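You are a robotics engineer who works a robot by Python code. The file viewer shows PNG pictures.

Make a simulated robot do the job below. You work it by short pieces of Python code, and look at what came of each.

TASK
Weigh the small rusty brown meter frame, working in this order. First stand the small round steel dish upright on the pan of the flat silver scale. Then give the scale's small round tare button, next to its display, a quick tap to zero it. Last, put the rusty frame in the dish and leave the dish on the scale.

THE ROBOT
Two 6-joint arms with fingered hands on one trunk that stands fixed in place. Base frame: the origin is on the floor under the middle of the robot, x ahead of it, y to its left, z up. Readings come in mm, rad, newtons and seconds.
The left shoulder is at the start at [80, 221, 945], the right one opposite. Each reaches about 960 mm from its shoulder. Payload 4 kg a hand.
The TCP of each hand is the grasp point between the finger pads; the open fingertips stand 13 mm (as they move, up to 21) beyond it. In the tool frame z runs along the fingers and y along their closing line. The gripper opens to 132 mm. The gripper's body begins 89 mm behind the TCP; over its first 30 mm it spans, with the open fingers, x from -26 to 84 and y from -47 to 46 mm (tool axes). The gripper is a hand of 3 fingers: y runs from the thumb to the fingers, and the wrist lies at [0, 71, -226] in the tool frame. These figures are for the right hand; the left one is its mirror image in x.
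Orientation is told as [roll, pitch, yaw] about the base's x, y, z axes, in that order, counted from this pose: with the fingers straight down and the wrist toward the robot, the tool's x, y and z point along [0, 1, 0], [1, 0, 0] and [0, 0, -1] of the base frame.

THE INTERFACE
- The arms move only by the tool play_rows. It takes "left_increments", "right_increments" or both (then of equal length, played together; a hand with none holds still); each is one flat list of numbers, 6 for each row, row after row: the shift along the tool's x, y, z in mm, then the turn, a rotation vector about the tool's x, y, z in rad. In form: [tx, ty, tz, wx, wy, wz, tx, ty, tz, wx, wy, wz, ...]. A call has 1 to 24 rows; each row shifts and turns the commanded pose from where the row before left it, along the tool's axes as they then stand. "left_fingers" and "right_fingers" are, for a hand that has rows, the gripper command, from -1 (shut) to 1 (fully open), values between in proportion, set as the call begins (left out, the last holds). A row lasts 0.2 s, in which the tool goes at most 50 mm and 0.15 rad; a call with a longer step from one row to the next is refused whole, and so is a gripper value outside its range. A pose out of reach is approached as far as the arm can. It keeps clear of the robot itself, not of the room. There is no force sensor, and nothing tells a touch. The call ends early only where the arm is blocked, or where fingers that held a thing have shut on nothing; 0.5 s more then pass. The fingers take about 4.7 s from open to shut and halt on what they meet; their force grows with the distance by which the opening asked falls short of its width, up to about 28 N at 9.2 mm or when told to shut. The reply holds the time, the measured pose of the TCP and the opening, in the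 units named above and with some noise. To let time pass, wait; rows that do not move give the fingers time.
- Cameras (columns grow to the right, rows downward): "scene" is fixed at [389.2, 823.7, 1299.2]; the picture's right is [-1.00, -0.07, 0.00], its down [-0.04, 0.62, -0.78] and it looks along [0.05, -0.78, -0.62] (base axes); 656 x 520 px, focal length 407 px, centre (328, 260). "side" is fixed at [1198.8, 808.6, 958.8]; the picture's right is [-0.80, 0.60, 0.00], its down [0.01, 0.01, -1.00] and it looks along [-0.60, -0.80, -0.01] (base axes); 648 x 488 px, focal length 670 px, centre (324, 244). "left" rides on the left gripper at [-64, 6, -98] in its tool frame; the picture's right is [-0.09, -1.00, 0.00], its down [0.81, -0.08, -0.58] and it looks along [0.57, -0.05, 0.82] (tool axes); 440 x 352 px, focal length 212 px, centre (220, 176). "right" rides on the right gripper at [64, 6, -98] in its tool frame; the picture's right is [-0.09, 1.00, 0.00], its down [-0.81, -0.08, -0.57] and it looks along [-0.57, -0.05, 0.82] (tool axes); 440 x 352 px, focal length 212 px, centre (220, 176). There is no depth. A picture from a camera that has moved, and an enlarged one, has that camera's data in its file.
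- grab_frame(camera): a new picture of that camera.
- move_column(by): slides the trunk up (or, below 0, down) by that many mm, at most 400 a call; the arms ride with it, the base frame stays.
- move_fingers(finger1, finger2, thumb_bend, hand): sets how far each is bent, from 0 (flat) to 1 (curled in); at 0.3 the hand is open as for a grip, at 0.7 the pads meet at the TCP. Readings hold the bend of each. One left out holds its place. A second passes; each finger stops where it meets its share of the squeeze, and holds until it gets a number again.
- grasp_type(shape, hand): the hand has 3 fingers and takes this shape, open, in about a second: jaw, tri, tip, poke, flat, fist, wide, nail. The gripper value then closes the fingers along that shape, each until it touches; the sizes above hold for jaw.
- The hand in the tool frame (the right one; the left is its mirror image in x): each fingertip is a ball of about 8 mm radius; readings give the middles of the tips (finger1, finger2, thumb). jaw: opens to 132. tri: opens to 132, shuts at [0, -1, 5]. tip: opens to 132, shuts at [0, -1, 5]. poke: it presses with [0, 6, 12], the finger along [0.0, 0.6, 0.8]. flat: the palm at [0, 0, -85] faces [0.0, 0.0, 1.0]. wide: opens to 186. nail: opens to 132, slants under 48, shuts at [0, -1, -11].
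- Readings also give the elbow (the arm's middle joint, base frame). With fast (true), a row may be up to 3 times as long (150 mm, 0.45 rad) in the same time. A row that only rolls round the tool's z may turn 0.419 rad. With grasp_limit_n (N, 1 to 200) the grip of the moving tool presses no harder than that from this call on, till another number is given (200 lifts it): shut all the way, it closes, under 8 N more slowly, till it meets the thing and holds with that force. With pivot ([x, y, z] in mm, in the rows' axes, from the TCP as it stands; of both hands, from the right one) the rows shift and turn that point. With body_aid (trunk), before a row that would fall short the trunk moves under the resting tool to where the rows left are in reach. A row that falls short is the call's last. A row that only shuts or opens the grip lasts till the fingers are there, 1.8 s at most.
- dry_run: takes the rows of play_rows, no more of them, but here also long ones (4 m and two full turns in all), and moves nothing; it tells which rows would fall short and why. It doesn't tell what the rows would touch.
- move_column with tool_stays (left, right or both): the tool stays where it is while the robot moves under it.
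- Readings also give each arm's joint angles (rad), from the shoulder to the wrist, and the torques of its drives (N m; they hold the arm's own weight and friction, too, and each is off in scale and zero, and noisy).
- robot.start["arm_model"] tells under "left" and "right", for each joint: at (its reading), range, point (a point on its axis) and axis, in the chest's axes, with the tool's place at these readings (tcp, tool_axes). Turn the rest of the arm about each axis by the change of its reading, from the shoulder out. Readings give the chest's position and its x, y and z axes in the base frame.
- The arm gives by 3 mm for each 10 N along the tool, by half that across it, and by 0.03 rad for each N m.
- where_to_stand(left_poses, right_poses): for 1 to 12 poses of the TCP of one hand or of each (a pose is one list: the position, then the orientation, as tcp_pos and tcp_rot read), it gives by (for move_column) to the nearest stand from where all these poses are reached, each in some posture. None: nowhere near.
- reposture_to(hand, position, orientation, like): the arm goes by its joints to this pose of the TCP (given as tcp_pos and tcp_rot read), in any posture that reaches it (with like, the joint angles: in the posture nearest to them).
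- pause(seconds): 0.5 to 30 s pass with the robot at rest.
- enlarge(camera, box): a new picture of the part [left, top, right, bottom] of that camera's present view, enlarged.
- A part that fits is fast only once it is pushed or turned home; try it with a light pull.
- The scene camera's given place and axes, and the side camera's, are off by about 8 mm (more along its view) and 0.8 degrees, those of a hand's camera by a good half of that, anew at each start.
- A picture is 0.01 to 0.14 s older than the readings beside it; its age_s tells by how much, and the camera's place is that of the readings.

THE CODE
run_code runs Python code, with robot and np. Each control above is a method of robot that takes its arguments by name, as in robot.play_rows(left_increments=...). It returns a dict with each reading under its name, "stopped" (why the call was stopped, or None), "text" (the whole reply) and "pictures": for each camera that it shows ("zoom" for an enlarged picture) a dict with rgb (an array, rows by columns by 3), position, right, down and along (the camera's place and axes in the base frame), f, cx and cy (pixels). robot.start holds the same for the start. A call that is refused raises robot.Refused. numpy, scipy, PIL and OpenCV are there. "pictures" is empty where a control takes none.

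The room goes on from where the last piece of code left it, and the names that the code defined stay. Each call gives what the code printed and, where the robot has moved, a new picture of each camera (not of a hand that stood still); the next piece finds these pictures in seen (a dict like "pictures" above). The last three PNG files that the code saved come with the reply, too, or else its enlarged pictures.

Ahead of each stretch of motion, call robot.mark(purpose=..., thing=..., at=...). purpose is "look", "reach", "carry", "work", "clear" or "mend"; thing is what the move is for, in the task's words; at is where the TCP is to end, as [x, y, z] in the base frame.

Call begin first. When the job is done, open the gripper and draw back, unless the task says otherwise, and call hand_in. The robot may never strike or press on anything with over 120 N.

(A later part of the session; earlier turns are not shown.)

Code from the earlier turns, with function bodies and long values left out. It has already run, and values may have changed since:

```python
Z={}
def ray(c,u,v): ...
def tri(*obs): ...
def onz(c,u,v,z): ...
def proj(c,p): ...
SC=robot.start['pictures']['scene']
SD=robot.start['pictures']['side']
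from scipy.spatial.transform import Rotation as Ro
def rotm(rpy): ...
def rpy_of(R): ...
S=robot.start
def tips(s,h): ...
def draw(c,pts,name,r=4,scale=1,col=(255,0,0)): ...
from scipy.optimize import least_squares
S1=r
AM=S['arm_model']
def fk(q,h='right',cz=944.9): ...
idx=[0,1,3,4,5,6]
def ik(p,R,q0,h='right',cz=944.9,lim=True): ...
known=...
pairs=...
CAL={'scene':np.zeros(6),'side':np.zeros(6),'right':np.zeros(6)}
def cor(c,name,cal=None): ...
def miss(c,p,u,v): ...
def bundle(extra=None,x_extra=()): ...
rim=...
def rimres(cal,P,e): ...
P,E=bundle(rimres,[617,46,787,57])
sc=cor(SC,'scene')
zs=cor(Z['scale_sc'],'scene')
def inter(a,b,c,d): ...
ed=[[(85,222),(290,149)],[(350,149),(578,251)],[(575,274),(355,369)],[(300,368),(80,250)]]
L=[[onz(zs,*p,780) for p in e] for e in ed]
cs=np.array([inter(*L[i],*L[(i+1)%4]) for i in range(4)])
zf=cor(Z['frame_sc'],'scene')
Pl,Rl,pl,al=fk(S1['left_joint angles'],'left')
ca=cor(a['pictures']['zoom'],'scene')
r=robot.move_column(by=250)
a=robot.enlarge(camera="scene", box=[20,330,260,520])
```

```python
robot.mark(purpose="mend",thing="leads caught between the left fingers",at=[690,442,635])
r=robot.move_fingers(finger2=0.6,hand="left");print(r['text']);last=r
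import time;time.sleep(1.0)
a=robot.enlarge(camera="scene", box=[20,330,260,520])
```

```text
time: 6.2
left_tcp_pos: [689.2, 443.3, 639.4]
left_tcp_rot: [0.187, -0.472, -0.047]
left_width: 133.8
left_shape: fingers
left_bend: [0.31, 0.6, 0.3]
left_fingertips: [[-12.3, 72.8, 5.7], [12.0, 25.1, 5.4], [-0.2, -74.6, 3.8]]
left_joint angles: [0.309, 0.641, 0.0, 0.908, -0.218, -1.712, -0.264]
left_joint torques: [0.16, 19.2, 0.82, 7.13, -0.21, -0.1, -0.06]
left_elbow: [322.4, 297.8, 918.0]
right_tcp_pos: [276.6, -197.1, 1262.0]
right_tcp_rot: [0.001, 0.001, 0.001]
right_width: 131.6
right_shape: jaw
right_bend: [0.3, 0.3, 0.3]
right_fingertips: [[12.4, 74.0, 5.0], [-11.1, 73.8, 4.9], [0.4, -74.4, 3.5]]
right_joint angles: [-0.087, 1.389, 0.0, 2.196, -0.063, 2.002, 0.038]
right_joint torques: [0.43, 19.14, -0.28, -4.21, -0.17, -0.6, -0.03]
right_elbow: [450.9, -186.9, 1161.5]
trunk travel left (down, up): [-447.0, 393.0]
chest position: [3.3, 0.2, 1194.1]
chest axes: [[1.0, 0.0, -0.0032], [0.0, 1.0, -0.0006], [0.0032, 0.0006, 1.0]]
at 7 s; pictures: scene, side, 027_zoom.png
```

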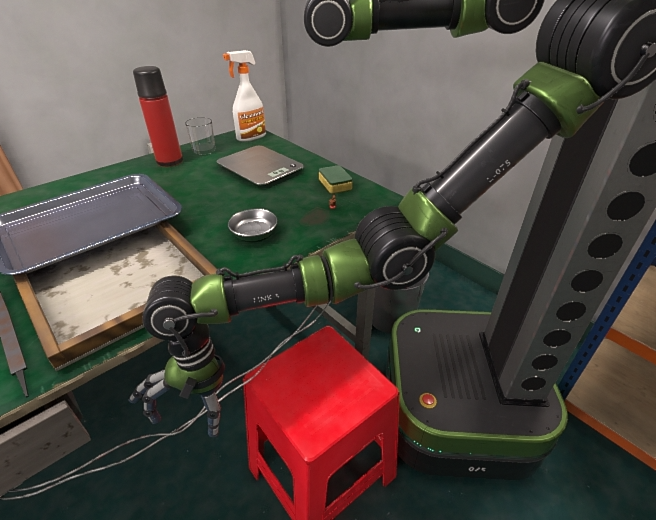

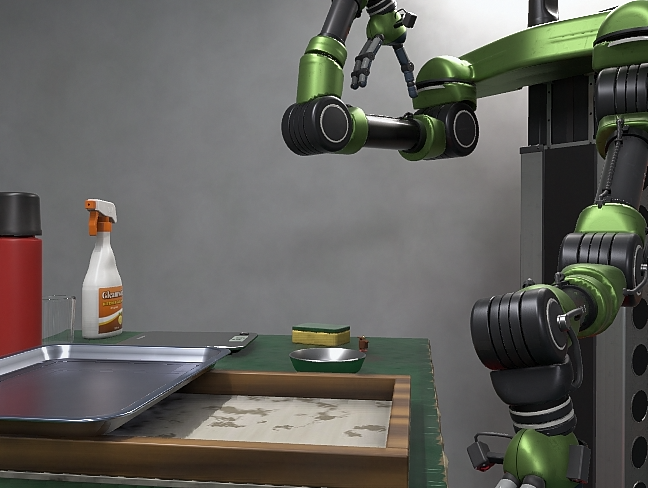

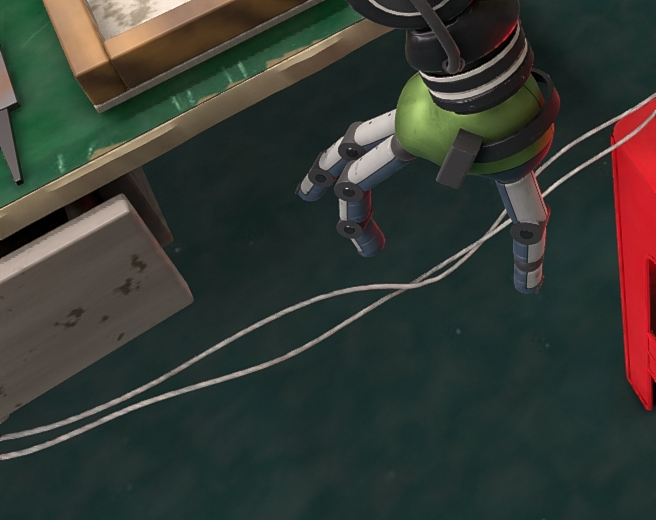

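```python
from scipy.spatial.transform import Slerp
CZ=1194.3
def rows_from(p0,R0_,poses):
    out=[];p,R=np.array(p0,float),R0_
    for P_,Q in poses:
        out+=list(R.T@(P_-p))+list(Ro.from_matrix(R.T@Q).as_rotvec());p,R=P_,Q
    return [float(x) for x in out]
def ease(n,a=0.2):
    t=(np.arange(n)+0.5)/n;v=np.minimum(1,np.minimum(t/a,(1-t)/a));return np.cumsum(v)/v.sum()
def check(poses,q0,p0,R0_,show=True):
    rows=np.array(rows_from(p0,R0_,poses)).reshape(-1,6);q=np.array(q0)
    for (P_,Q),w in zip(poses,rows):
        q,e=ik(P_,Q,q,cz=CZ);pts=fk(q,cz=CZ)[2]
        if show: print(P_.round(0),'tilt',round(np.degrees(np.arccos(min(1,-Q[2,2])))),q[idx].round(2),round(e,1),'elb',pts[3].round(0),round(np.linalg.norm(w[:3]),1),round(np.linalg.norm(w[3:]),3))
    return rows
q0=np.array(last['right_joint angles']);p0=np.array(last['right_tcp_pos']);Rc=rotm(last['right_tcp_rot'])
YD=np.radians(135);pg=np.array([614,49,858.]);Rg=rotm([0,0,YD])
q1,e=ik(pg,Rg,[-0.576,0.64,0,1.302,2.433,1.777,1.239],cz=CZ);print(q1,e)
ss=np.linspace(0,1,41)
def qpath(x,s):
    c=np.zeros((3,7));c[:,idx]=x.reshape(3,6);s=np.asarray(s)[:,None]
    return q0+(q1-q0)*s+sum(c[k]*np.sin((k+1)*np.pi*s) for k in range(3))
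def cost(x):
    Q=qpath(x,ss);F=[fk(q,cz=CZ) for q in Q];res=[]
    for i in range(len(ss)-1):
        res+=list((F[i+1][0]-F[i][0])/200)+list(Ro.from_matrix(F[i][1].T@F[i+1][1]).as_rotvec())+list(0.15*(Q[i+1]-Q[i]))
    lim=np.maximum(1.93,2.002-ss*0.7)
    res+=list(5*np.maximum(0,Q[:,5]-lim))
    return np.array(res)
so=least_squares(cost,np.zeros(18),max_nfev=30)
Pm,Rm,_,_=fk(q0,cz=CZ);dp=p0-Pm;dr=Ro.from_matrix(Rc@Rm.T).as_rotvec()
sv=ease(24,0.15);poses=[]
for s,q in zip(sv,qpath(so.x,sv)):
    P_,Q,_,_=fk(q,cz=CZ);poses.append((P_+dp*(1-s),Ro.from_matrix(Ro.from_rotvec(dr*(1-s)).as_matrix()@Q).as_matrix()))
rows=check(poses,q0,p0,Rc)
print(robot.dry_run(right_increments=rows.ravel().tolist())['text'])
```

```text
[-0.582  0.701  0.     1.436  2.422  1.877  1.05 ] 2.760981894214262e-13
[ 276. -197. 1260.] tilt 1 [-0.1   1.37  2.19 -0.04  2.01  0.04] 1.9 elb [ 453. -183. 1157.] 2.2 0.029
[ 273. -196. 1254.] tilt 4 [-0.15  1.34  2.2  -0.    2.    0.07] 0.0 elb [ 449. -163. 1147.] 6.2 0.086
[ 271. -196. 1246.] tilt 9 [-0.24  1.3   2.21  0.07  1.98  0.12] 0.0 elb [ 440. -132. 1129.] 8.9 0.143
[ 273. -196. 1235.] tilt 15 [-0.35  1.23  2.23  0.17  1.95  0.19] 0.0 elb [ 423.  -93. 1105.] 11.0 0.198
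[ 280. -195. 1224.] tilt 21 [-0.46  1.16  2.25  0.27  1.92  0.25] 0.0 elb [ 400.  -59. 1079.] 13.2 0.199
[ 293. -192. 1213.] tilt 26 [-0.56  1.08  2.27  0.37  1.9   0.31] 0.0 elb [ 375.  -33. 1052.] 17.3 0.191
[ 309. -185. 1200.] tilt 31 [-0.65  1.    2.28  0.48  1.9   0.36] 0.0 elb [ 348.  -17. 1025.] 21.7 0.181
[ 328. -176. 1185.] tilt 35 [-0.71  0.92  2.29  0.58  1.89  0.41] 0.0 elb [323.  -9. 998.] 25.5 0.169
[ 347. -165. 1168.] tilt 38 [-0.76  0.84  2.29  0.69  1.9   0.45] 0.0 elb [300.  -9. 973.] 28.4 0.156
[ 368. -153. 1148.] tilt 40 [-0.8   0.76  2.29  0.81  1.91  0.5 ] 0.0 elb [279. -15. 949.] 30.6 0.144
[ 388. -141. 1126.] tilt 41 [-0.82  0.69  2.29  0.93  1.92  0.54] 0.0 elb [262. -25. 929.] 32.2 0.132
[ 409. -129. 1103.] tilt 41 [-0.82  0.62  2.27  1.05  1.92  0.59] 0.0 elb [249. -37. 912.] 33.6 0.122
[ 431. -116. 1079.] tilt 41 [-0.82  0.57  2.25  1.18  1.93  0.64] 0.0 elb [239. -49. 898.] 34.9 0.114
[ 453. -102. 1054.] tilt 39 [-0.81  0.52  2.22  1.32  1.93  0.69] 0.0 elb [232. -61. 889.] 36.2 0.108
[ 476.  -86. 1029.] tilt 37 [-0.79  0.5   2.17  1.45  1.93  0.75] 0.0 elb [230. -69. 883.] 37.5 0.104
[ 499.  -69. 1004.] tilt 34 [-0.76  0.49  2.11  1.59  1.92  0.8 ] 0.0 elb [231. -75. 881.] 38.8 0.102
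[523. -49. 978.] tilt 30 [-0.74  0.49  2.04  1.73  1.92  0.85] 0.0 elb [235. -78. 882.] 39.7 0.102
[545. -28. 953.] tilt 26 [-0.71  0.51  1.95  1.87  1.91  0.9 ] 0.0 elb [244. -79. 886.] 39.7 0.104
[566.  -8. 928.] tilt 20 [-0.68  0.54  1.84  2.    1.9   0.94] 0.0 elb [256. -78. 893.] 38.5 0.107
[585.  12. 904.] tilt 15 [-0.65  0.59  1.73  2.14  1.89  0.98] 0.0 elb [270. -75. 903.] 36.1 0.111
[600.  30. 883.] tilt 9 [-0.62  0.63  1.6   2.26  1.89  1.01] 0.0 elb [285. -73. 915.] 31.6 0.113
[609.  41. 868.] tilt 4 [-0.6   0.67  1.51  2.35  1.88  1.03] 0.0 elb [297. -72. 924.] 20.0 0.084
[613.  47. 861.] tilt 1 [-0.59  0.69  1.45  2.4   1.88  1.05] 0.0 elb [304. -71. 930.] 10.9 0.051
[614.  49. 858.] tilt 0 [-0.58  0.7   1.44  2.42  1.88  1.05] 0.0 elb [306. -71. 932.] 3.5 0.017
every row is in reach
right fingertips at the last pose, as now bent (base frame): [[551.0, 92.0, 854.0], [568.0, 109.0, 854.0], [665.0, -5.0, 855.0]]
at 7 s; pictures: scene, side
```

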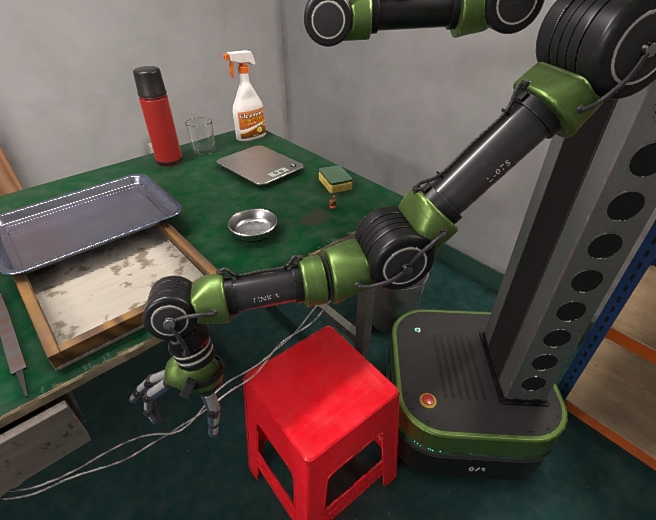

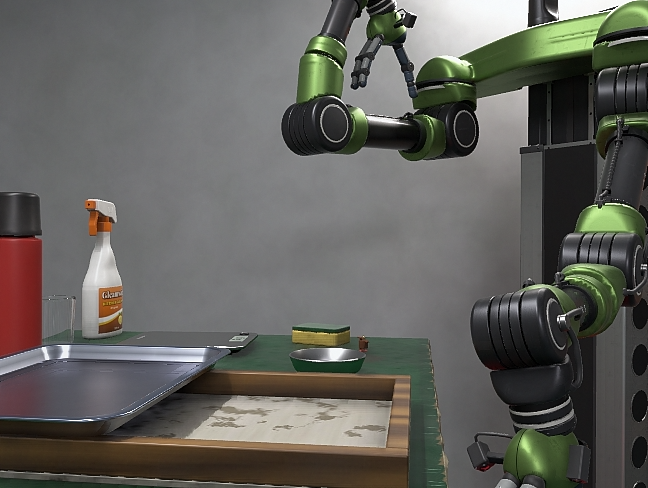

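```python
def retime(fn,n,a=0.15,vp=48.,vr=0.147):
    s=np.linspace(0,1,301);F=[fn(x) for x in s]
    d=[(( np.linalg.norm(F[i+1][0]-F[i][0])/vp)**4+(Ro.from_matrix(F[i][1].T@F[i+1][1]).magnitude()/vr)**4)**.25+1e-9 for i in range(300)]
    c=np.r_[0,np.cumsum(d)];return [fn(x) for x in np.interp(ease(n,a),c/c[-1],s)]
def fn(s):
    P_,Q,_,_=fk(qpath(so.x,[s])[0],cz=CZ);return P_+dp*(1-s),Ro.from_matrix(Ro.from_rotvec(dr*(1-s)).as_matrix()@Q).as_matrix()
poses=retime(fn,24,0.11)
rows=check(poses,q0,p0,Rc,show=False)
print(np.linalg.norm(rows[:,:3],axis=1),np.linalg.norm(rows[:,3:],axis=1))
d=robot.dry_run(right_increments=rows.ravel().tolist())['text'];print(d)
def brief(r):
    print('stopped',r['stopped']);print('\n'.join(l for l in r['text'].split('\n') if not l.startswith('left_')))
if np.linalg.norm(rows[:,3:],axis=1).max()<0.15 and np.linalg.norm(rows[:,:3],axis=1).max()<50 and d.startswith('every'):
    robot.mark(purpose="reach",thing="small round steel dish",at=[614,49,788])
    last=robot.play_rows(right_increments=rows.ravel().tolist(),right_fingers=1,left_increments=[0.]*144,left_fingers=1);print(last['text'])
    CMD=(pg.copy(),Rg.copy())
```

```text
[ 2.176  6.05   8.703  8.162  8.639 10.588 13.442 16.773 20.346 24.028 27.711 31.292 34.641 37.605 40.013 41.75  42.799 43.199 42.926 41.785 39.35
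 33.418 17.628  5.427] [0.028 0.083 0.139 0.146 0.146 0.146 0.146 0.146 0.145 0.144 0.142 0.139 0.135 0.13  0.123 0.117 0.113 0.111 0.112 0.117 0.125 0.127 0.079 0.027]
every row is in reach
right fingertips at the last pose, as now bent (base frame): [[551.0, 92.0, 854.0], [568.0, 109.0, 854.0], [665.0, -5.0, 855.0]]
time: 13.4
left_tcp_pos: [689.0, 443.5, 639.0]
left_tcp_rot: [0.187, -0.472, -0.046]
left_width: 131.1
left_shape: jaw
left_bend: [0.3, 0.3, 0.27]
left_fingertips: [[-12.2, 73.8, 4.9], [11.8, 74.3, 4.8], [-0.2, -74.6, 3.8]]
left_joint angles: [0.309, 0.639, 0.0, 0.909, -0.218, -1.714, -0.264]
left_joint torques: [0.44, 19.78, 0.58, 7.0, -0.18, -0.03, -0.03]
left_elbow: [322.4, 297.8, 918.0]
right_tcp_pos: [611.9, 47.5, 858.8]
right_tcp_rot: [0.004, 0.003, 2.357]
right_width: 131.6
right_shape: jaw
right_bend: [0.3, 0.3, 0.3]
right_fingertips: [[12.4, 74.0, 5.0], [-11.1, 73.8, 4.9], [0.4, -74.4, 3.5]]
right_joint angles: [-0.586, 0.691, 0.0, 1.466, 2.412, 1.892, 1.037]
right_joint torques: [0.71, 22.05, -0.33, 8.74, -0.53, -0.18, -0.03]
right_elbow: [303.3, -73.6, 929.0]
left joints allow a turn about the tool's z of: [2.618, -3.316]
right joints allow a turn about the tool's z of: [0.175, -0.873]
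trunk travel left (down, up): [-447.0, 393.0]
chest position: [3.5, 2.2, 1193.7]
chest axes: [[1.0, 0.0, -0.0033], [0.0, 1.0, -0.0014], [0.0033, 0.0014, 1.0]]
at 13 s; pictures: scene, right, side
```

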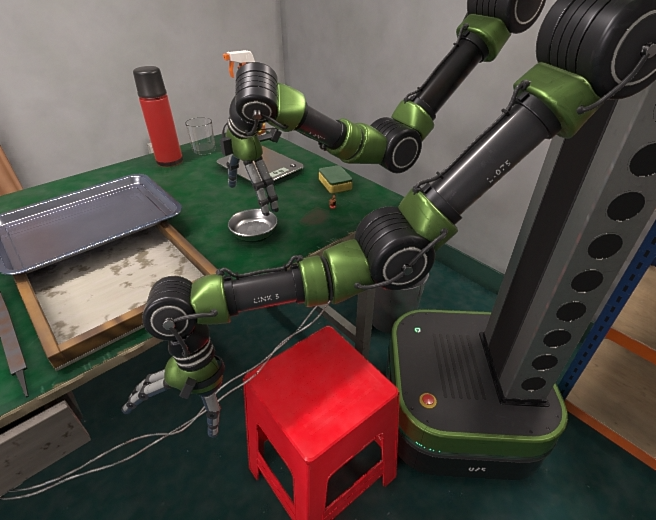

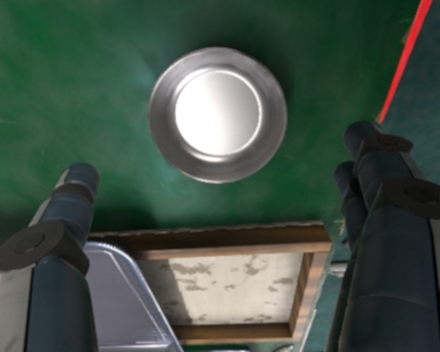

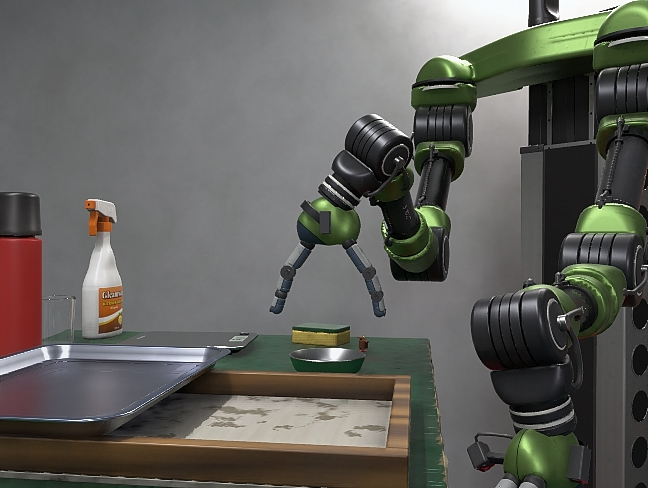

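```python
S2=last
def zoom(cam,box,key):
    Z[key]=robot.enlarge(camera=cam,box=box)['pictures']['zoom'];return cor(Z[key],cam)
th=np.linspace(0,2*np.pi,24,endpoint=False)
def circ(c,rad): return list(np.c_[c[0]+rad*np.cos(th),c[1]+rad*np.sin(th),np.full_like(th,c[2])])
pts=circ(E[:3],E[3])+list(tips(last,'right'))
c1=zoom('right',[120,35,320,195],'dish_r');draw(c1,pts,'a.png',r=2,scale=2)
c2=zoom('scene',[200,160,310,247],'h2_sc');draw(c2,pts,'b.png',r=2)
c3=zoom('side',[262,280,394,379],'h2_sd');draw(c3,pts,'c.png',r=2)
print(proj(c2,tips(last,'right')),proj(c3,tips(last,'right')),proj(seen['right'],tips(last,'right')))
Z['r2']=seen['right']
```

```text
[[447.963 291.029]
 [391.786 314.337]
 [194.724 146.281]] [[581.35  153.538]
 [576.374 162.31 ]
 [ 74.539 143.307]] [[357.672 136.858]
 [346.147 174.001]
 [ 91.759 178.57 ]]
at 13 s; pictures: a.png, b.png, c.png
```

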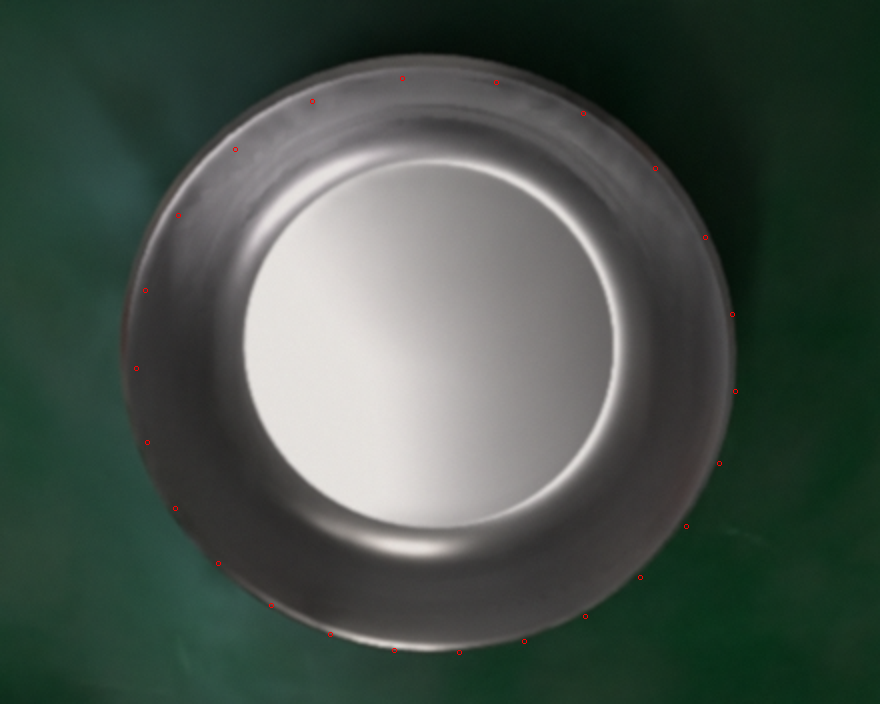

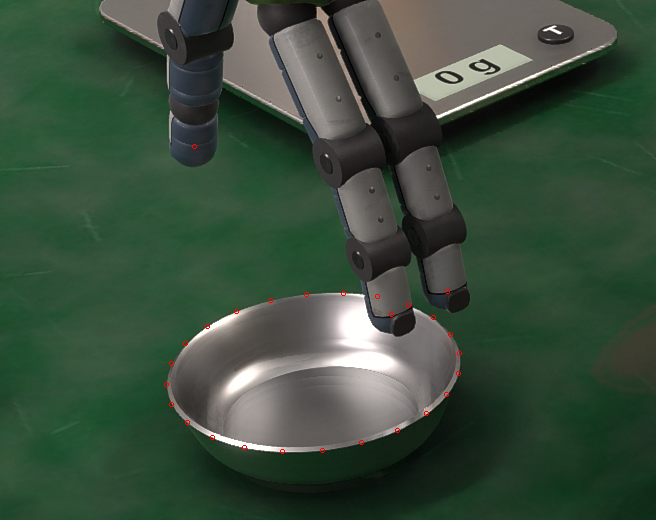

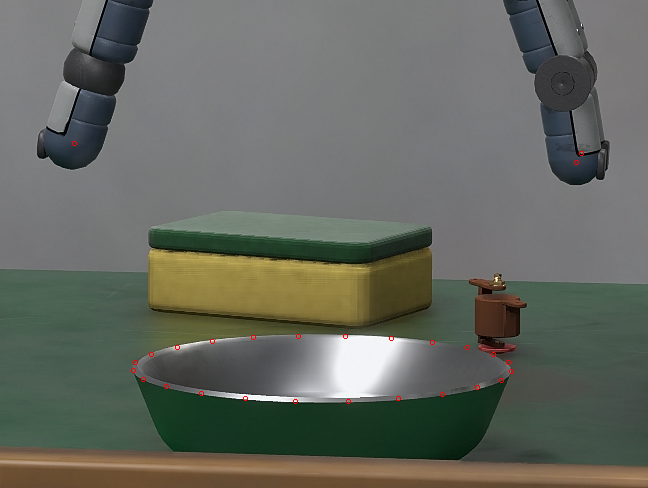

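```python
T=tips(S2,'right')
known+=[('scene',Z['h2_sc'],T[0],(447,290)),('scene',Z['h2_sc'],T[1],(391,313)),('scene',Z['h2_sc'],T[2],(193.5,145)),
('side',Z['h2_sd'],T[1],(575,158.5)),('side',Z['h2_sd'],T[2],(73.5,142.5)),
('right',Z['r2'],T[0],(361,138)),('right',Z['r2'],T[1],(350,176)),('right',Z['r2'],T[2],(83,178))][:5]
rim.append(('right',Z['dish_r'],[(x/2,y/2) for x,y in [(121,355),(737,360),(428,53),(428,653),(213,143),(645,141),(212,567),(645,567)]]))
P,E=bundle(rimres,E)
def line(pa,Ra,pb,Rb,n,a=0.3):
    sl=Slerp([0,1],Ro.from_matrix([Ra,Rb]))
    return [(pa+(pb-pa)*s,sl(min(1,s)).as_matrix()) for s in ease(n,a)]
def cur(): return np.array(last['right_tcp_pos']),rotm(last['right_tcp_rot'])
def play(poses,start=None,**kw):
    global last
    p,R=start or cur()
    last=robot.play_rows(right_increments=rows_from(p,R,poses),**kw);brief(last);return last
p,R=cur();tgt=np.array([E[0],E[1],790.]);print(tgt)
assert np.linalg.norm(tgt[:2]-[614,49])<4
play(line(p,R,tgt,Rg,6))
```

```text
cost 18.318464385512378 59
scene [-4.105 -1.817 11.975] [0.314 0.085 0.151]
side [1.993 2.376 2.046] [ 0.087  0.301 -0.073]
right [0.97  0.215 4.331] [0.009 0.057 0.025]
button [ 564.16  -269.258  781.654] [0.997 2.08  1.133]
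d1 [ 628.542 -213.252  779.767] [0.924 1.857 1.015]
d2 [ 610.623 -196.388  779.804] [0.898 1.77  1.007]
d3 [ 571.51  -242.557  779.774] [0.955 1.89  1.012]
d4 [ 589.319 -258.245  779.755] [0.974 1.976 1.019]
screw [439.594 -75.595 788.688] [0.776 1.376 0.803]
fbot [439.344 -76.514 762.716] [0.799 1.375 0.821]
tabn [441.85  -62.48  780.756] [0.769 1.363 0.816]
tabf [436.593 -91.281 785.061] [0.796 1.409 0.814]
spb [ 446.043 -144.502  762.736] [0.867 1.541 0.845]
extra [613.904  49.026 791.582  55.125] [0.572 1.056 0.733 0.301]
[613.904  49.026 790.   ]
stopped None
time: 15.1
right_tcp_pos: [615.1, 49.4, 790.5]
right_tcp_rot: [0.002, -0.006, 2.356]
right_width: 131.6
right_shape: jaw
right_bend: [0.3, 0.3, 0.3]
right_fingertips: [[12.4, 74.0, 5.0], [-11.1, 73.8, 4.9], [0.4, -74.4, 3.5]]
right_joint angles: [-0.583, 0.627, 0.0, 1.368, 2.447, 1.772, 1.147]
right_joint torques: [0.25, 21.82, -0.69, 9.02, -0.49, -0.26, 0.06]
right_elbow: [293.2, -84.1, 913.0]
right joints allow a turn about the tool's z of: [0.349, -0.873]
trunk travel left (down, up): [-447.0, 393.0]
chest position: [3.5, 2.2, 1193.8]
chest axes: [[1.0, 0.0, -0.0033], [0.0, 1.0, -0.0013], [0.0033, 0.0013, 1.0]]
at 15 s; pictures: scene, right, side
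```

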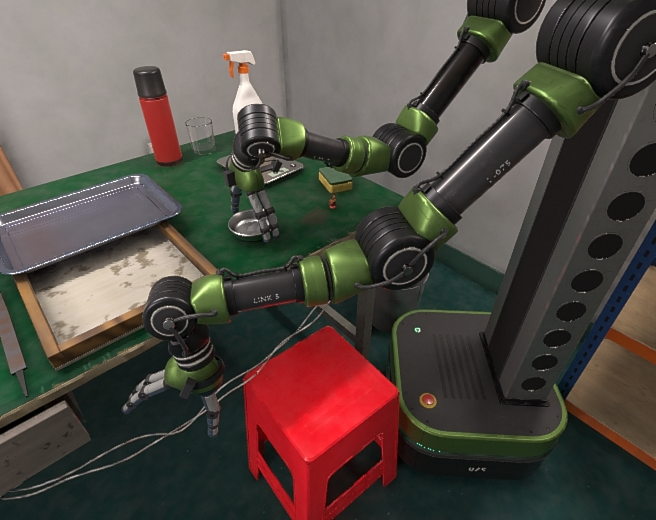

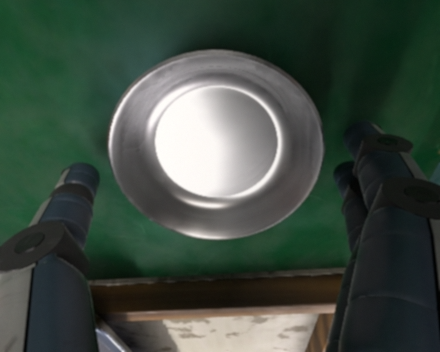

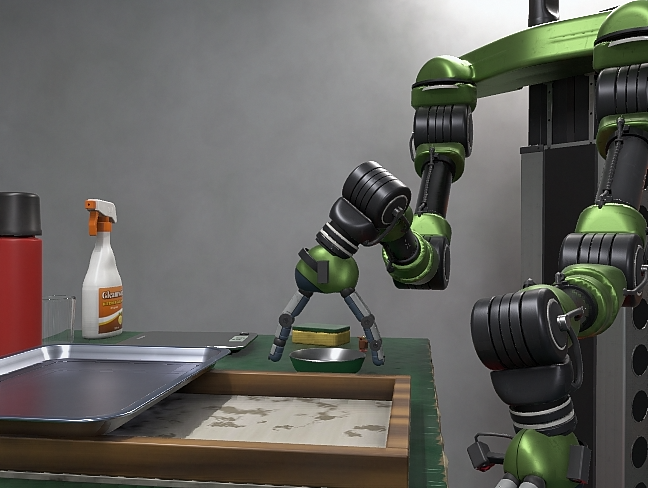

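```python
S3=last
c1=zoom('right',[85,35,355,251],'dish_r3')
last=robot.play_rows(right_increments=[0.]*6,right_fingers=-1,grasp_limit_n=16);brief(last)
pts=circ(E[:3],E[3])+list(tips(last,'right'))
draw(c1,pts,'a.png',r=2,scale=2)
c2=zoom('scene',[200,170,310,257],'h3_sc');draw(c2,pts,'b.png',r=2)
c3=zoom('side',[262,290,394,389],'h3_sd');draw(c3,pts,'c.png',r=2)
```

```text
stopped None
time: 17.1
right_tcp_pos: [615.1, 49.5, 790.4]
right_tcp_rot: [0.002, -0.006, 2.356]
right_width: 102.5
right_shape: jaw
right_bend: [0.39, 0.39, 0.39]
right_fingertips: [[12.3, 59.0, 5.3], [-11.4, 58.2, 7.1], [-0.5, -59.0, 3.2]]
right_joint angles: [-0.583, 0.627, 0.0, 1.37, 2.447, 1.77, 1.147]
right_joint torques: [0.43, 22.31, -0.36, 9.54, -0.49, -0.21, 0.0]
right_elbow: [293.2, -84.1, 913.0]
right joints allow a turn about the tool's z of: [0.349, -0.873]
trunk travel left (down, up): [-447.0, 393.0]
chest position: [3.6, 2.2, 1193.7]
chest axes: [[1.0, 0.0, -0.0033], [0.0, 1.0, -0.0013], [0.0033, 0.0013, 1.0]]
at 17 s; pictures: scene, right, side, a.png, b.png, c.png
```

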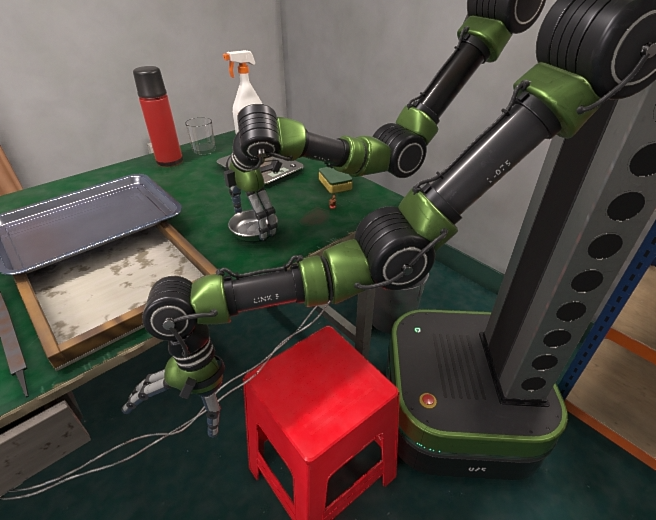

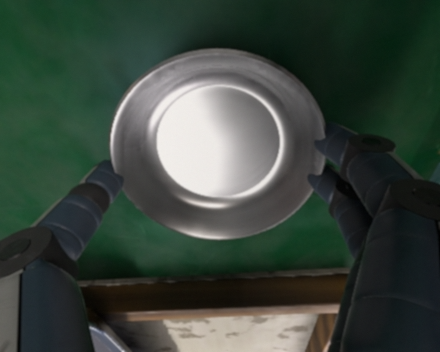

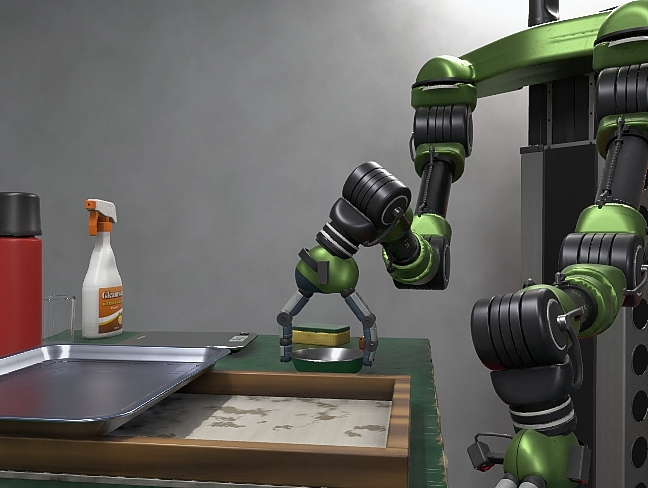

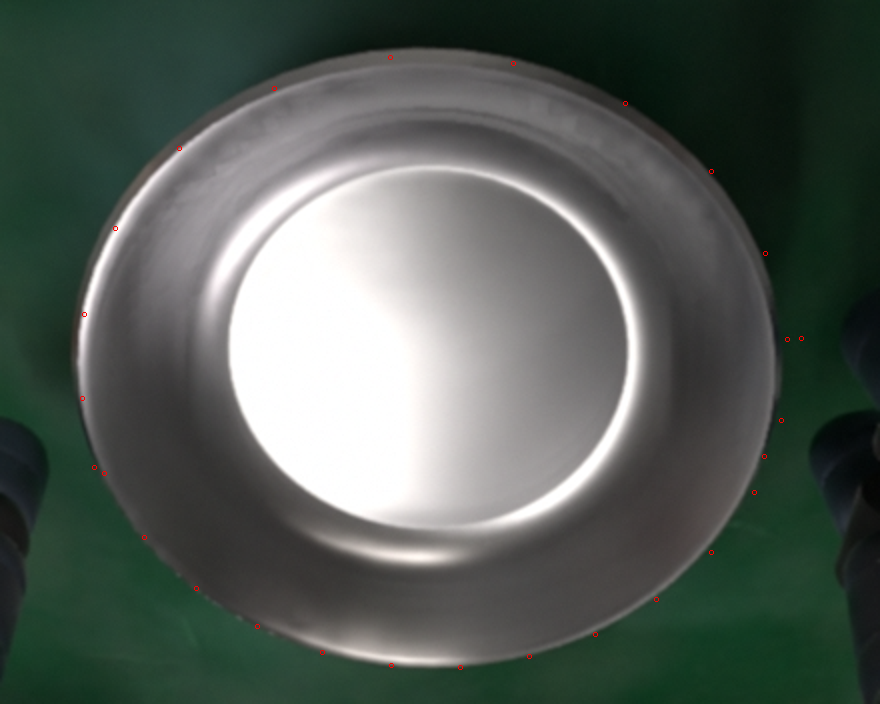

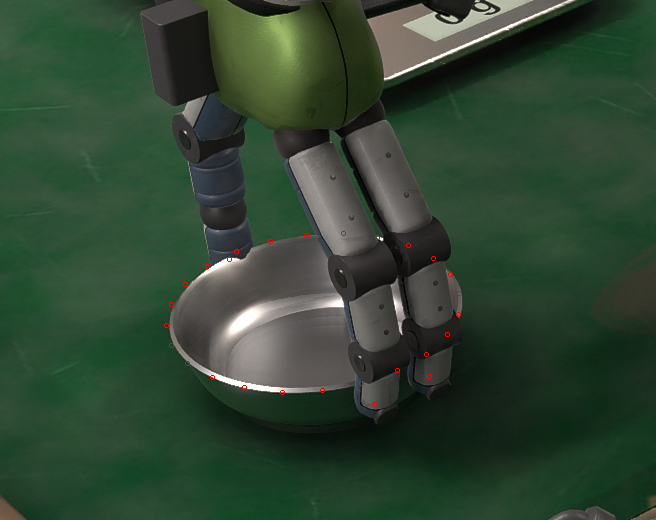

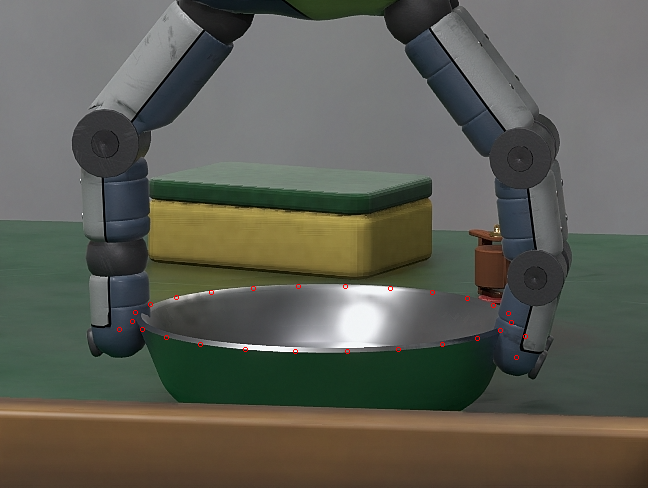

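```python
from math import comb
def bez(ps,Ra,Rb,r0=0.,r1=1.):
    ps=np.array(ps,float);n=len(ps)-1;sl=Slerp([0,1],Ro.from_matrix([Ra,Rb]))
    def f(s):
        u=np.clip((s-r0)/(r1-r0),0,1);u=u*u*(3-2*u)
        return sum(comb(n,k)*s**k*(1-s)**(n-k)*ps[k] for k in range(n+1)),sl(u).as_matrix()
    return f
S4=last;p,R=cur();up=np.array([0,0,1.])
pan=np.array([676,-291,818.])
f=bez([p,p+up*60,p+up*75,pan+up*50,pan+up*35,pan],R,R)
poses=retime(f,16,0.3)
rows=check(poses,last['right_joint angles'],p,R)
d=robot.dry_run(right_increments=rows.ravel().tolist())['text'];print(d)
if d.startswith('every'):
    robot.mark(purpose="carry",thing="small round steel dish",at=[676,-291,808])
    play(poses)
    c1=zoom('side',[120,290,270,380],'p_sd');c2=zoom('scene',[205,115,315,202],'p_sc')
```

```text
[615.  49. 794.] tilt 0 [-0.58  0.64  1.35  2.45  1.77  1.15] 0.0 elb [292. -81. 916.] 3.7 0.0
[615.  49. 805.] tilt 0 [-0.58  0.65  1.37  2.45  1.79  1.13] 0.0 elb [294. -79. 919.] 11.1 0.0
[616.  43. 823.] tilt 0 [-0.57  0.66  1.4   2.45  1.82  1.09] 0.0 elb [298. -80. 921.] 18.3 0.0
[620.  23. 838.] tilt 0 [-0.54  0.66  1.45  2.45  1.84  1.04] 0.0 elb [302. -87. 921.] 25.6 0.0
[625.  -8. 848.] tilt 0 [-0.48  0.64  1.51  2.46  1.84  0.97] 0.0 elb [ 306. -101.  917.] 33.3 0.0
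[632. -43. 853.] tilt 0 [-0.42  0.63  1.56  2.48  1.83  0.91] 0.0 elb [ 308. -117.  913.] 35.6 0.0
[638. -78. 856.] tilt 0 [-0.36  0.61  1.59  2.5   1.82  0.86] 0.0 elb [ 311. -133.  910.] 35.6 0.0
[ 644. -113.  858.] tilt 0 [-0.29  0.6   1.62  2.53  1.8   0.8 ] 0.0 elb [ 313. -149.  907.] 35.6 0.0
[ 650. -148.  858.] tilt 0 [-0.23  0.6   1.63  2.56  1.78  0.76] 0.0 elb [ 315. -165.  906.] 35.6 0.0
[ 657. -183.  857.] tilt 0 [-0.16  0.59  1.63  2.59  1.75  0.71] 0.0 elb [ 318. -181.  905.] 35.6 0.0
[ 663. -218.  855.] tilt 0 [-0.1   0.59  1.62  2.62  1.71  0.67] 0.0 elb [ 320. -197.  905.] 35.6 0.0
[ 669. -250.  851.] tilt 0 [-0.03  0.6   1.6   2.65  1.67  0.64] 0.0 elb [ 322. -211.  906.] 33.3 0.0
[ 673. -275.  844.] tilt 0 [0.01 0.6  1.58 2.68 1.64 0.61] 0.0 elb [ 322. -222.  906.] 25.9 0.0
[ 676. -289.  832.] tilt 0 [0.04 0.59 1.56 2.69 1.6  0.61] 0.0 elb [ 320. -228.  904.] 18.2 0.0
[ 676. -291.  822.] tilt 0 [0.04 0.58 1.54 2.69 1.57 0.62] 0.0 elb [ 316. -229.  902.] 11.0 0.0
[ 676. -291.  818.] tilt 0 [0.04 0.57 1.54 2.69 1.57 0.62] 0.0 elb [ 315. -229.  901.] 3.7 0.0
every row is in reach
right fingertips at the last pose, as now bent (base frame): [[624.0, -258.0, 811.0], [642.0, -241.0, 812.0], [716.0, -333.0, 813.0]]
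stopped None
time: 21.2
right_tcp_pos: [673.1, -291.4, 817.2]
right_tcp_rot: [-0.004, -0.002, 2.356]
right_width: 102.3
right_shape: jaw
right_bend: [0.39, 0.39, 0.39]
right_fingertips: [[12.3, 59.0, 5.3], [-11.4, 58.2, 7.1], [-0.5, -59.0, 3.2]]
right_joint angles: [0.04, 0.557, 0.0, 1.573, 2.695, 1.573, 0.616]
right_joint torques: [-0.49, 20.87, -0.58, 9.39, -0.44, -0.39, 0.04]
right_elbow: [309.9, -230.9, 895.9]
right joints allow a turn about the tool's z of: [0.873, -0.175]
trunk travel left (down, up): [-447.0, 393.0]
chest position: [5.1, -0.1, 1193.3]
chest axes: [[1.0, 0.0, -0.0035], [0.0, 1.0, -0.0004], [0.0035, 0.0004, 1.0]]
at 21 s; pictures: scene, right, side, 046_zoom.png, 047_zoom.png
```

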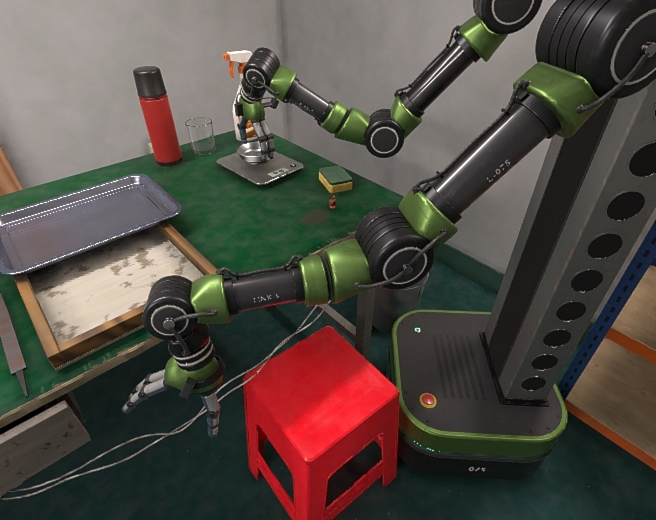

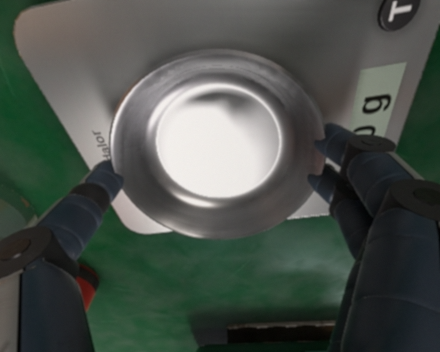

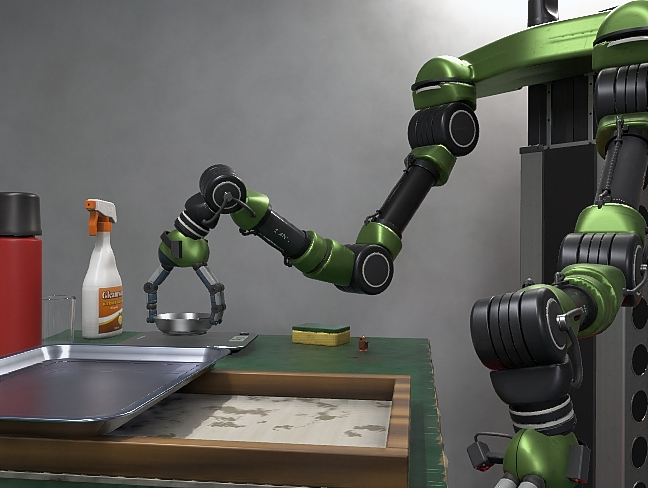

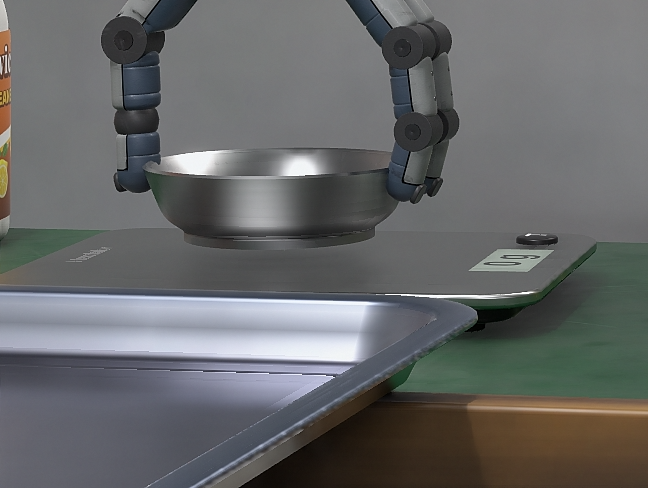

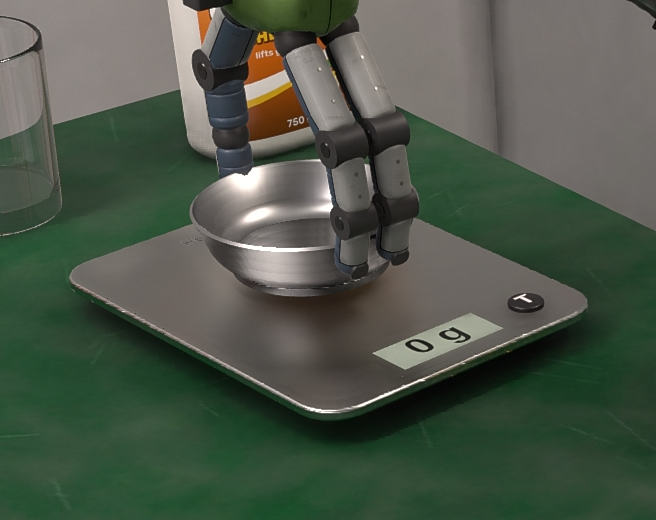

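```python
S5=last;Z['r5']=seen['right']
zoom('right',[330,0,440,88],'btn_r5')
p,R=cur()
play(line(p,R,np.array([674.5,-291,808.]),R,3))
c1=zoom('side',[120,290,270,380],'p2_sd');c2=zoom('scene',[205,115,315,202],'p2_sc')
print(proj(cor(Z['p_sd'],'side'),tips(S5,'right')),proj(cor(Z['p_sc'],'scene'),tips(S5,'right')),proj(cor(Z['btn_r5'],'right'),P['button']))
```

```text
stopped None
time: 22.2
right_tcp_pos: [675.7, -290.1, 808.0]
right_tcp_rot: [-0.004, -0.004, 2.356]
right_width: 102.3
right_shape: jaw
right_bend: [0.39, 0.39, 0.39]
right_fingertips: [[12.3, 59.0, 5.3], [-11.4, 58.2, 7.1], [-0.5, -59.0, 3.2]]
right_joint angles: [0.038, 0.553, 0.0, 1.552, 2.695, 1.552, 0.628]
right_joint torques: [0.13, 20.22, -0.45, 8.81, -0.42, -0.61, 0.02]
right_elbow: [309.4, -233.3, 895.8]
right joints allow a turn about the tool's z of: [0.873, -0.175]
trunk travel left (down, up): [-447.0, 393.0]
chest position: [5.0, 0.0, 1193.4]
chest axes: [[1.0, 0.0, -0.0035], [0.0, 1.0, -0.0004], [0.0035, 0.0004, 1.0]]
[[427.611 178.426]
 [408.643 189.564]
 [142.754 172.427]] [[396.33  247.584]
 [354.136 264.49 ]
 [238.223 176.993]] [279.484  27.948]
at 22 s; pictures: scene, right, side, 049_zoom.png, 051_zoom.png, 052_zoom.png
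```

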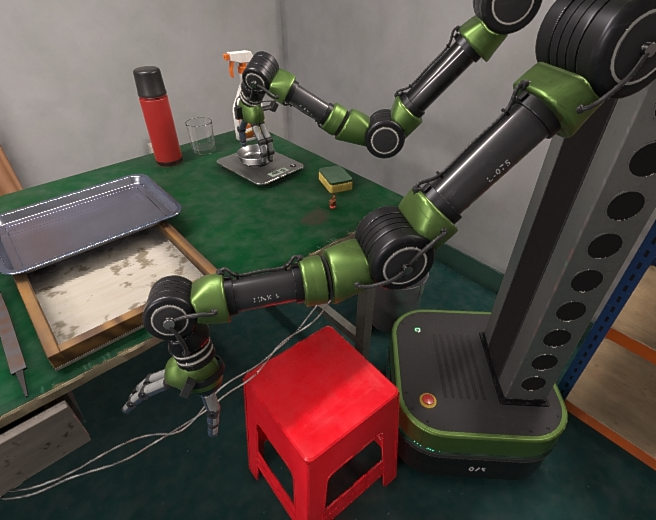

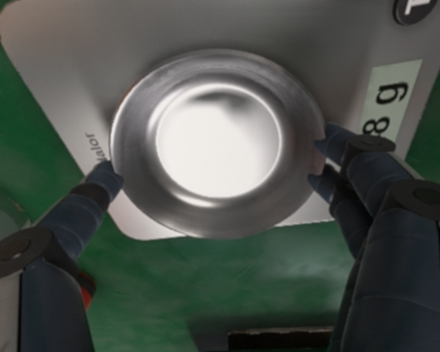

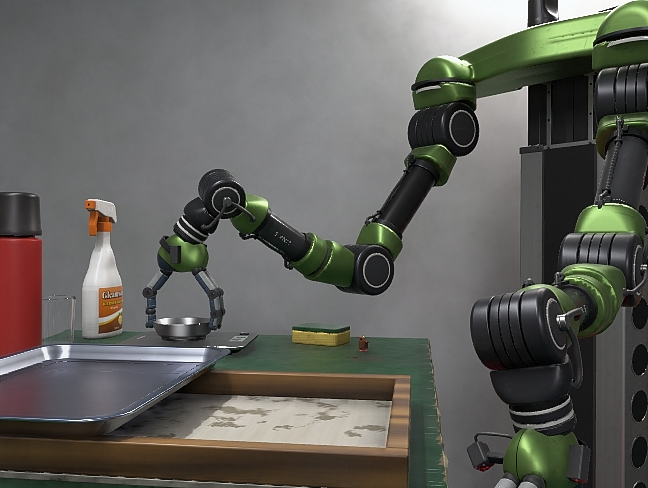

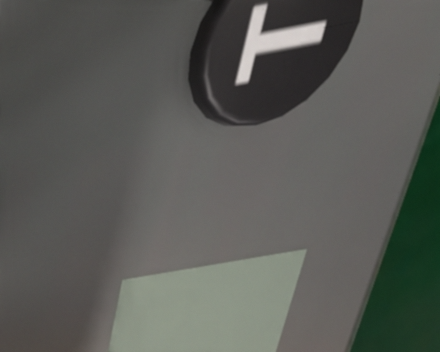

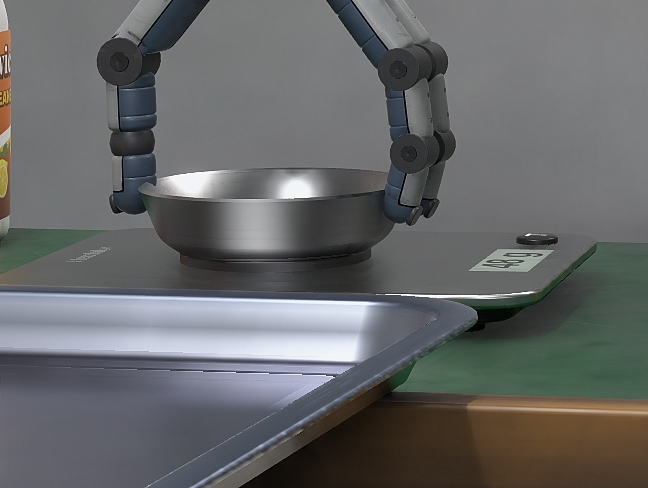

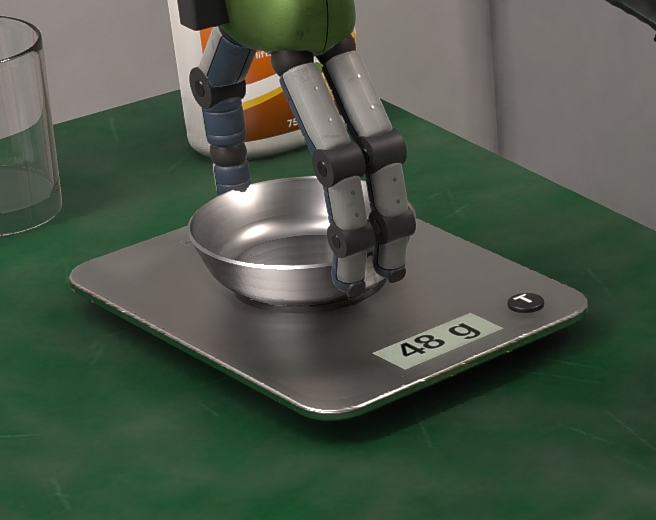

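```python
S6=last
p,R=cur();Rb=rotm([0,0,YD])
btn=np.array([564.2,-269.3,782.5])
hov=btn-Rb@np.array([0,4,13.])+up*50
f=bez([p,p+up*45,p+up*50,hov+up*8,hov],R,Rb)
poses=retime(f,9,0.35)
rows=check(poses,last['right_joint angles'],p,R)
d=robot.dry_run(right_increments=rows.ravel().tolist())['text'];print(d)
if d.startswith('every'):
    robot.mark(purpose="clear",thing="small round steel dish",at=[float(x) for x in p])
    last=robot.play_rows(right_increments=[0.]*6,right_fingers=1);print(last['right_width'],last['time'])
    if last['right_width']>124:
        robot.mark(purpose="reach",thing="scale's tare button",at=[float(x) for x in hov])
        play(poses,start=(p,R))
    c1=zoom('side',[120,290,270,380],'p3_sd');c2=zoom('scene',[205,115,315,202],'p3_sc')
```

```text
[ 676. -290.  812.] tilt 0 [0.04 0.56 1.54 2.7  1.55 0.63] 0.0 elb [ 312. -229.  898.] 3.8 0.0
[ 675. -290.  823.] tilt 0 [0.04 0.57 1.55 2.7  1.58 0.62] 0.0 elb [ 315. -229.  901.] 11.5 0.0
[ 669. -289.  841.] tilt 0 [0.04 0.58 1.6  2.69 1.62 0.6 ] 0.0 elb [ 317. -229.  902.] 18.9 0.001
[ 648. -285.  851.] tilt 0 [0.03 0.54 1.7  2.69 1.68 0.57] 0.0 elb [ 306. -227.  894.] 23.8 0.002
[ 624. -282.  853.] tilt 0 [0.03 0.49 1.79 2.68 1.72 0.56] 0.0 elb [ 291. -225.  883.] 24.2 0.001
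[ 600. -278.  852.] tilt 0 [0.02 0.44 1.88 2.67 1.76 0.54] 0.0 elb [ 274. -223.  872.] 24.2 0.001
[ 581. -274.  850.] tilt 0 [0.01 0.4  1.95 2.67 1.78 0.54] 0.0 elb [ 260. -222.  864.] 19.2 0.001
[ 570. -273.  848.] tilt 0 [0.01 0.37 1.98 2.66 1.79 0.54] 0.0 elb [ 251. -221.  859.] 11.5 0.0
[ 567. -272.  846.] tilt 0 [0.01 0.36 1.99 2.66 1.79 0.54] 0.0 elb [ 247. -221.  857.] 3.7 0.0
every row is in reach
right fingertips at the last pose, as now bent (base frame): [[517.0, -239.0, 839.0], [535.0, -223.0, 839.0], [609.0, -314.0, 842.0]]
132.0 23.3
stopped None
time: 25.8
right_tcp_pos: [567.6, -271.5, 847.0]
right_tcp_rot: [-0.001, 0.003, 2.358]
right_width: 132.0
right_shape: jaw
right_bend: [0.3, 0.3, 0.28]
right_fingertips: [[12.7, 73.1, 5.2], [-12.0, 73.3, 4.5], [0.1, -75.5, 4.4]]
right_joint angles: [0.002, 0.356, 0.0, 2.007, 2.656, 1.792, 0.534]
right_joint torques: [0.04, 15.58, -0.31, 8.38, -0.31, -0.6, -0.05]
right_elbow: [247.7, -221.4, 856.7]
right joints allow a turn about the tool's z of: [0.524, -0.175]
trunk travel left (down, up): [-447.0, 393.0]
chest position: [4.6, 0.0, 1193.4]
chest axes: [[1.0, 0.0, -0.0031], [0.0, 1.0, -0.0004], [0.0031, 0.0004, 1.0]]
at 26 s; pictures: scene, right, side, 057_zoom.png, 058_zoom.png
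```

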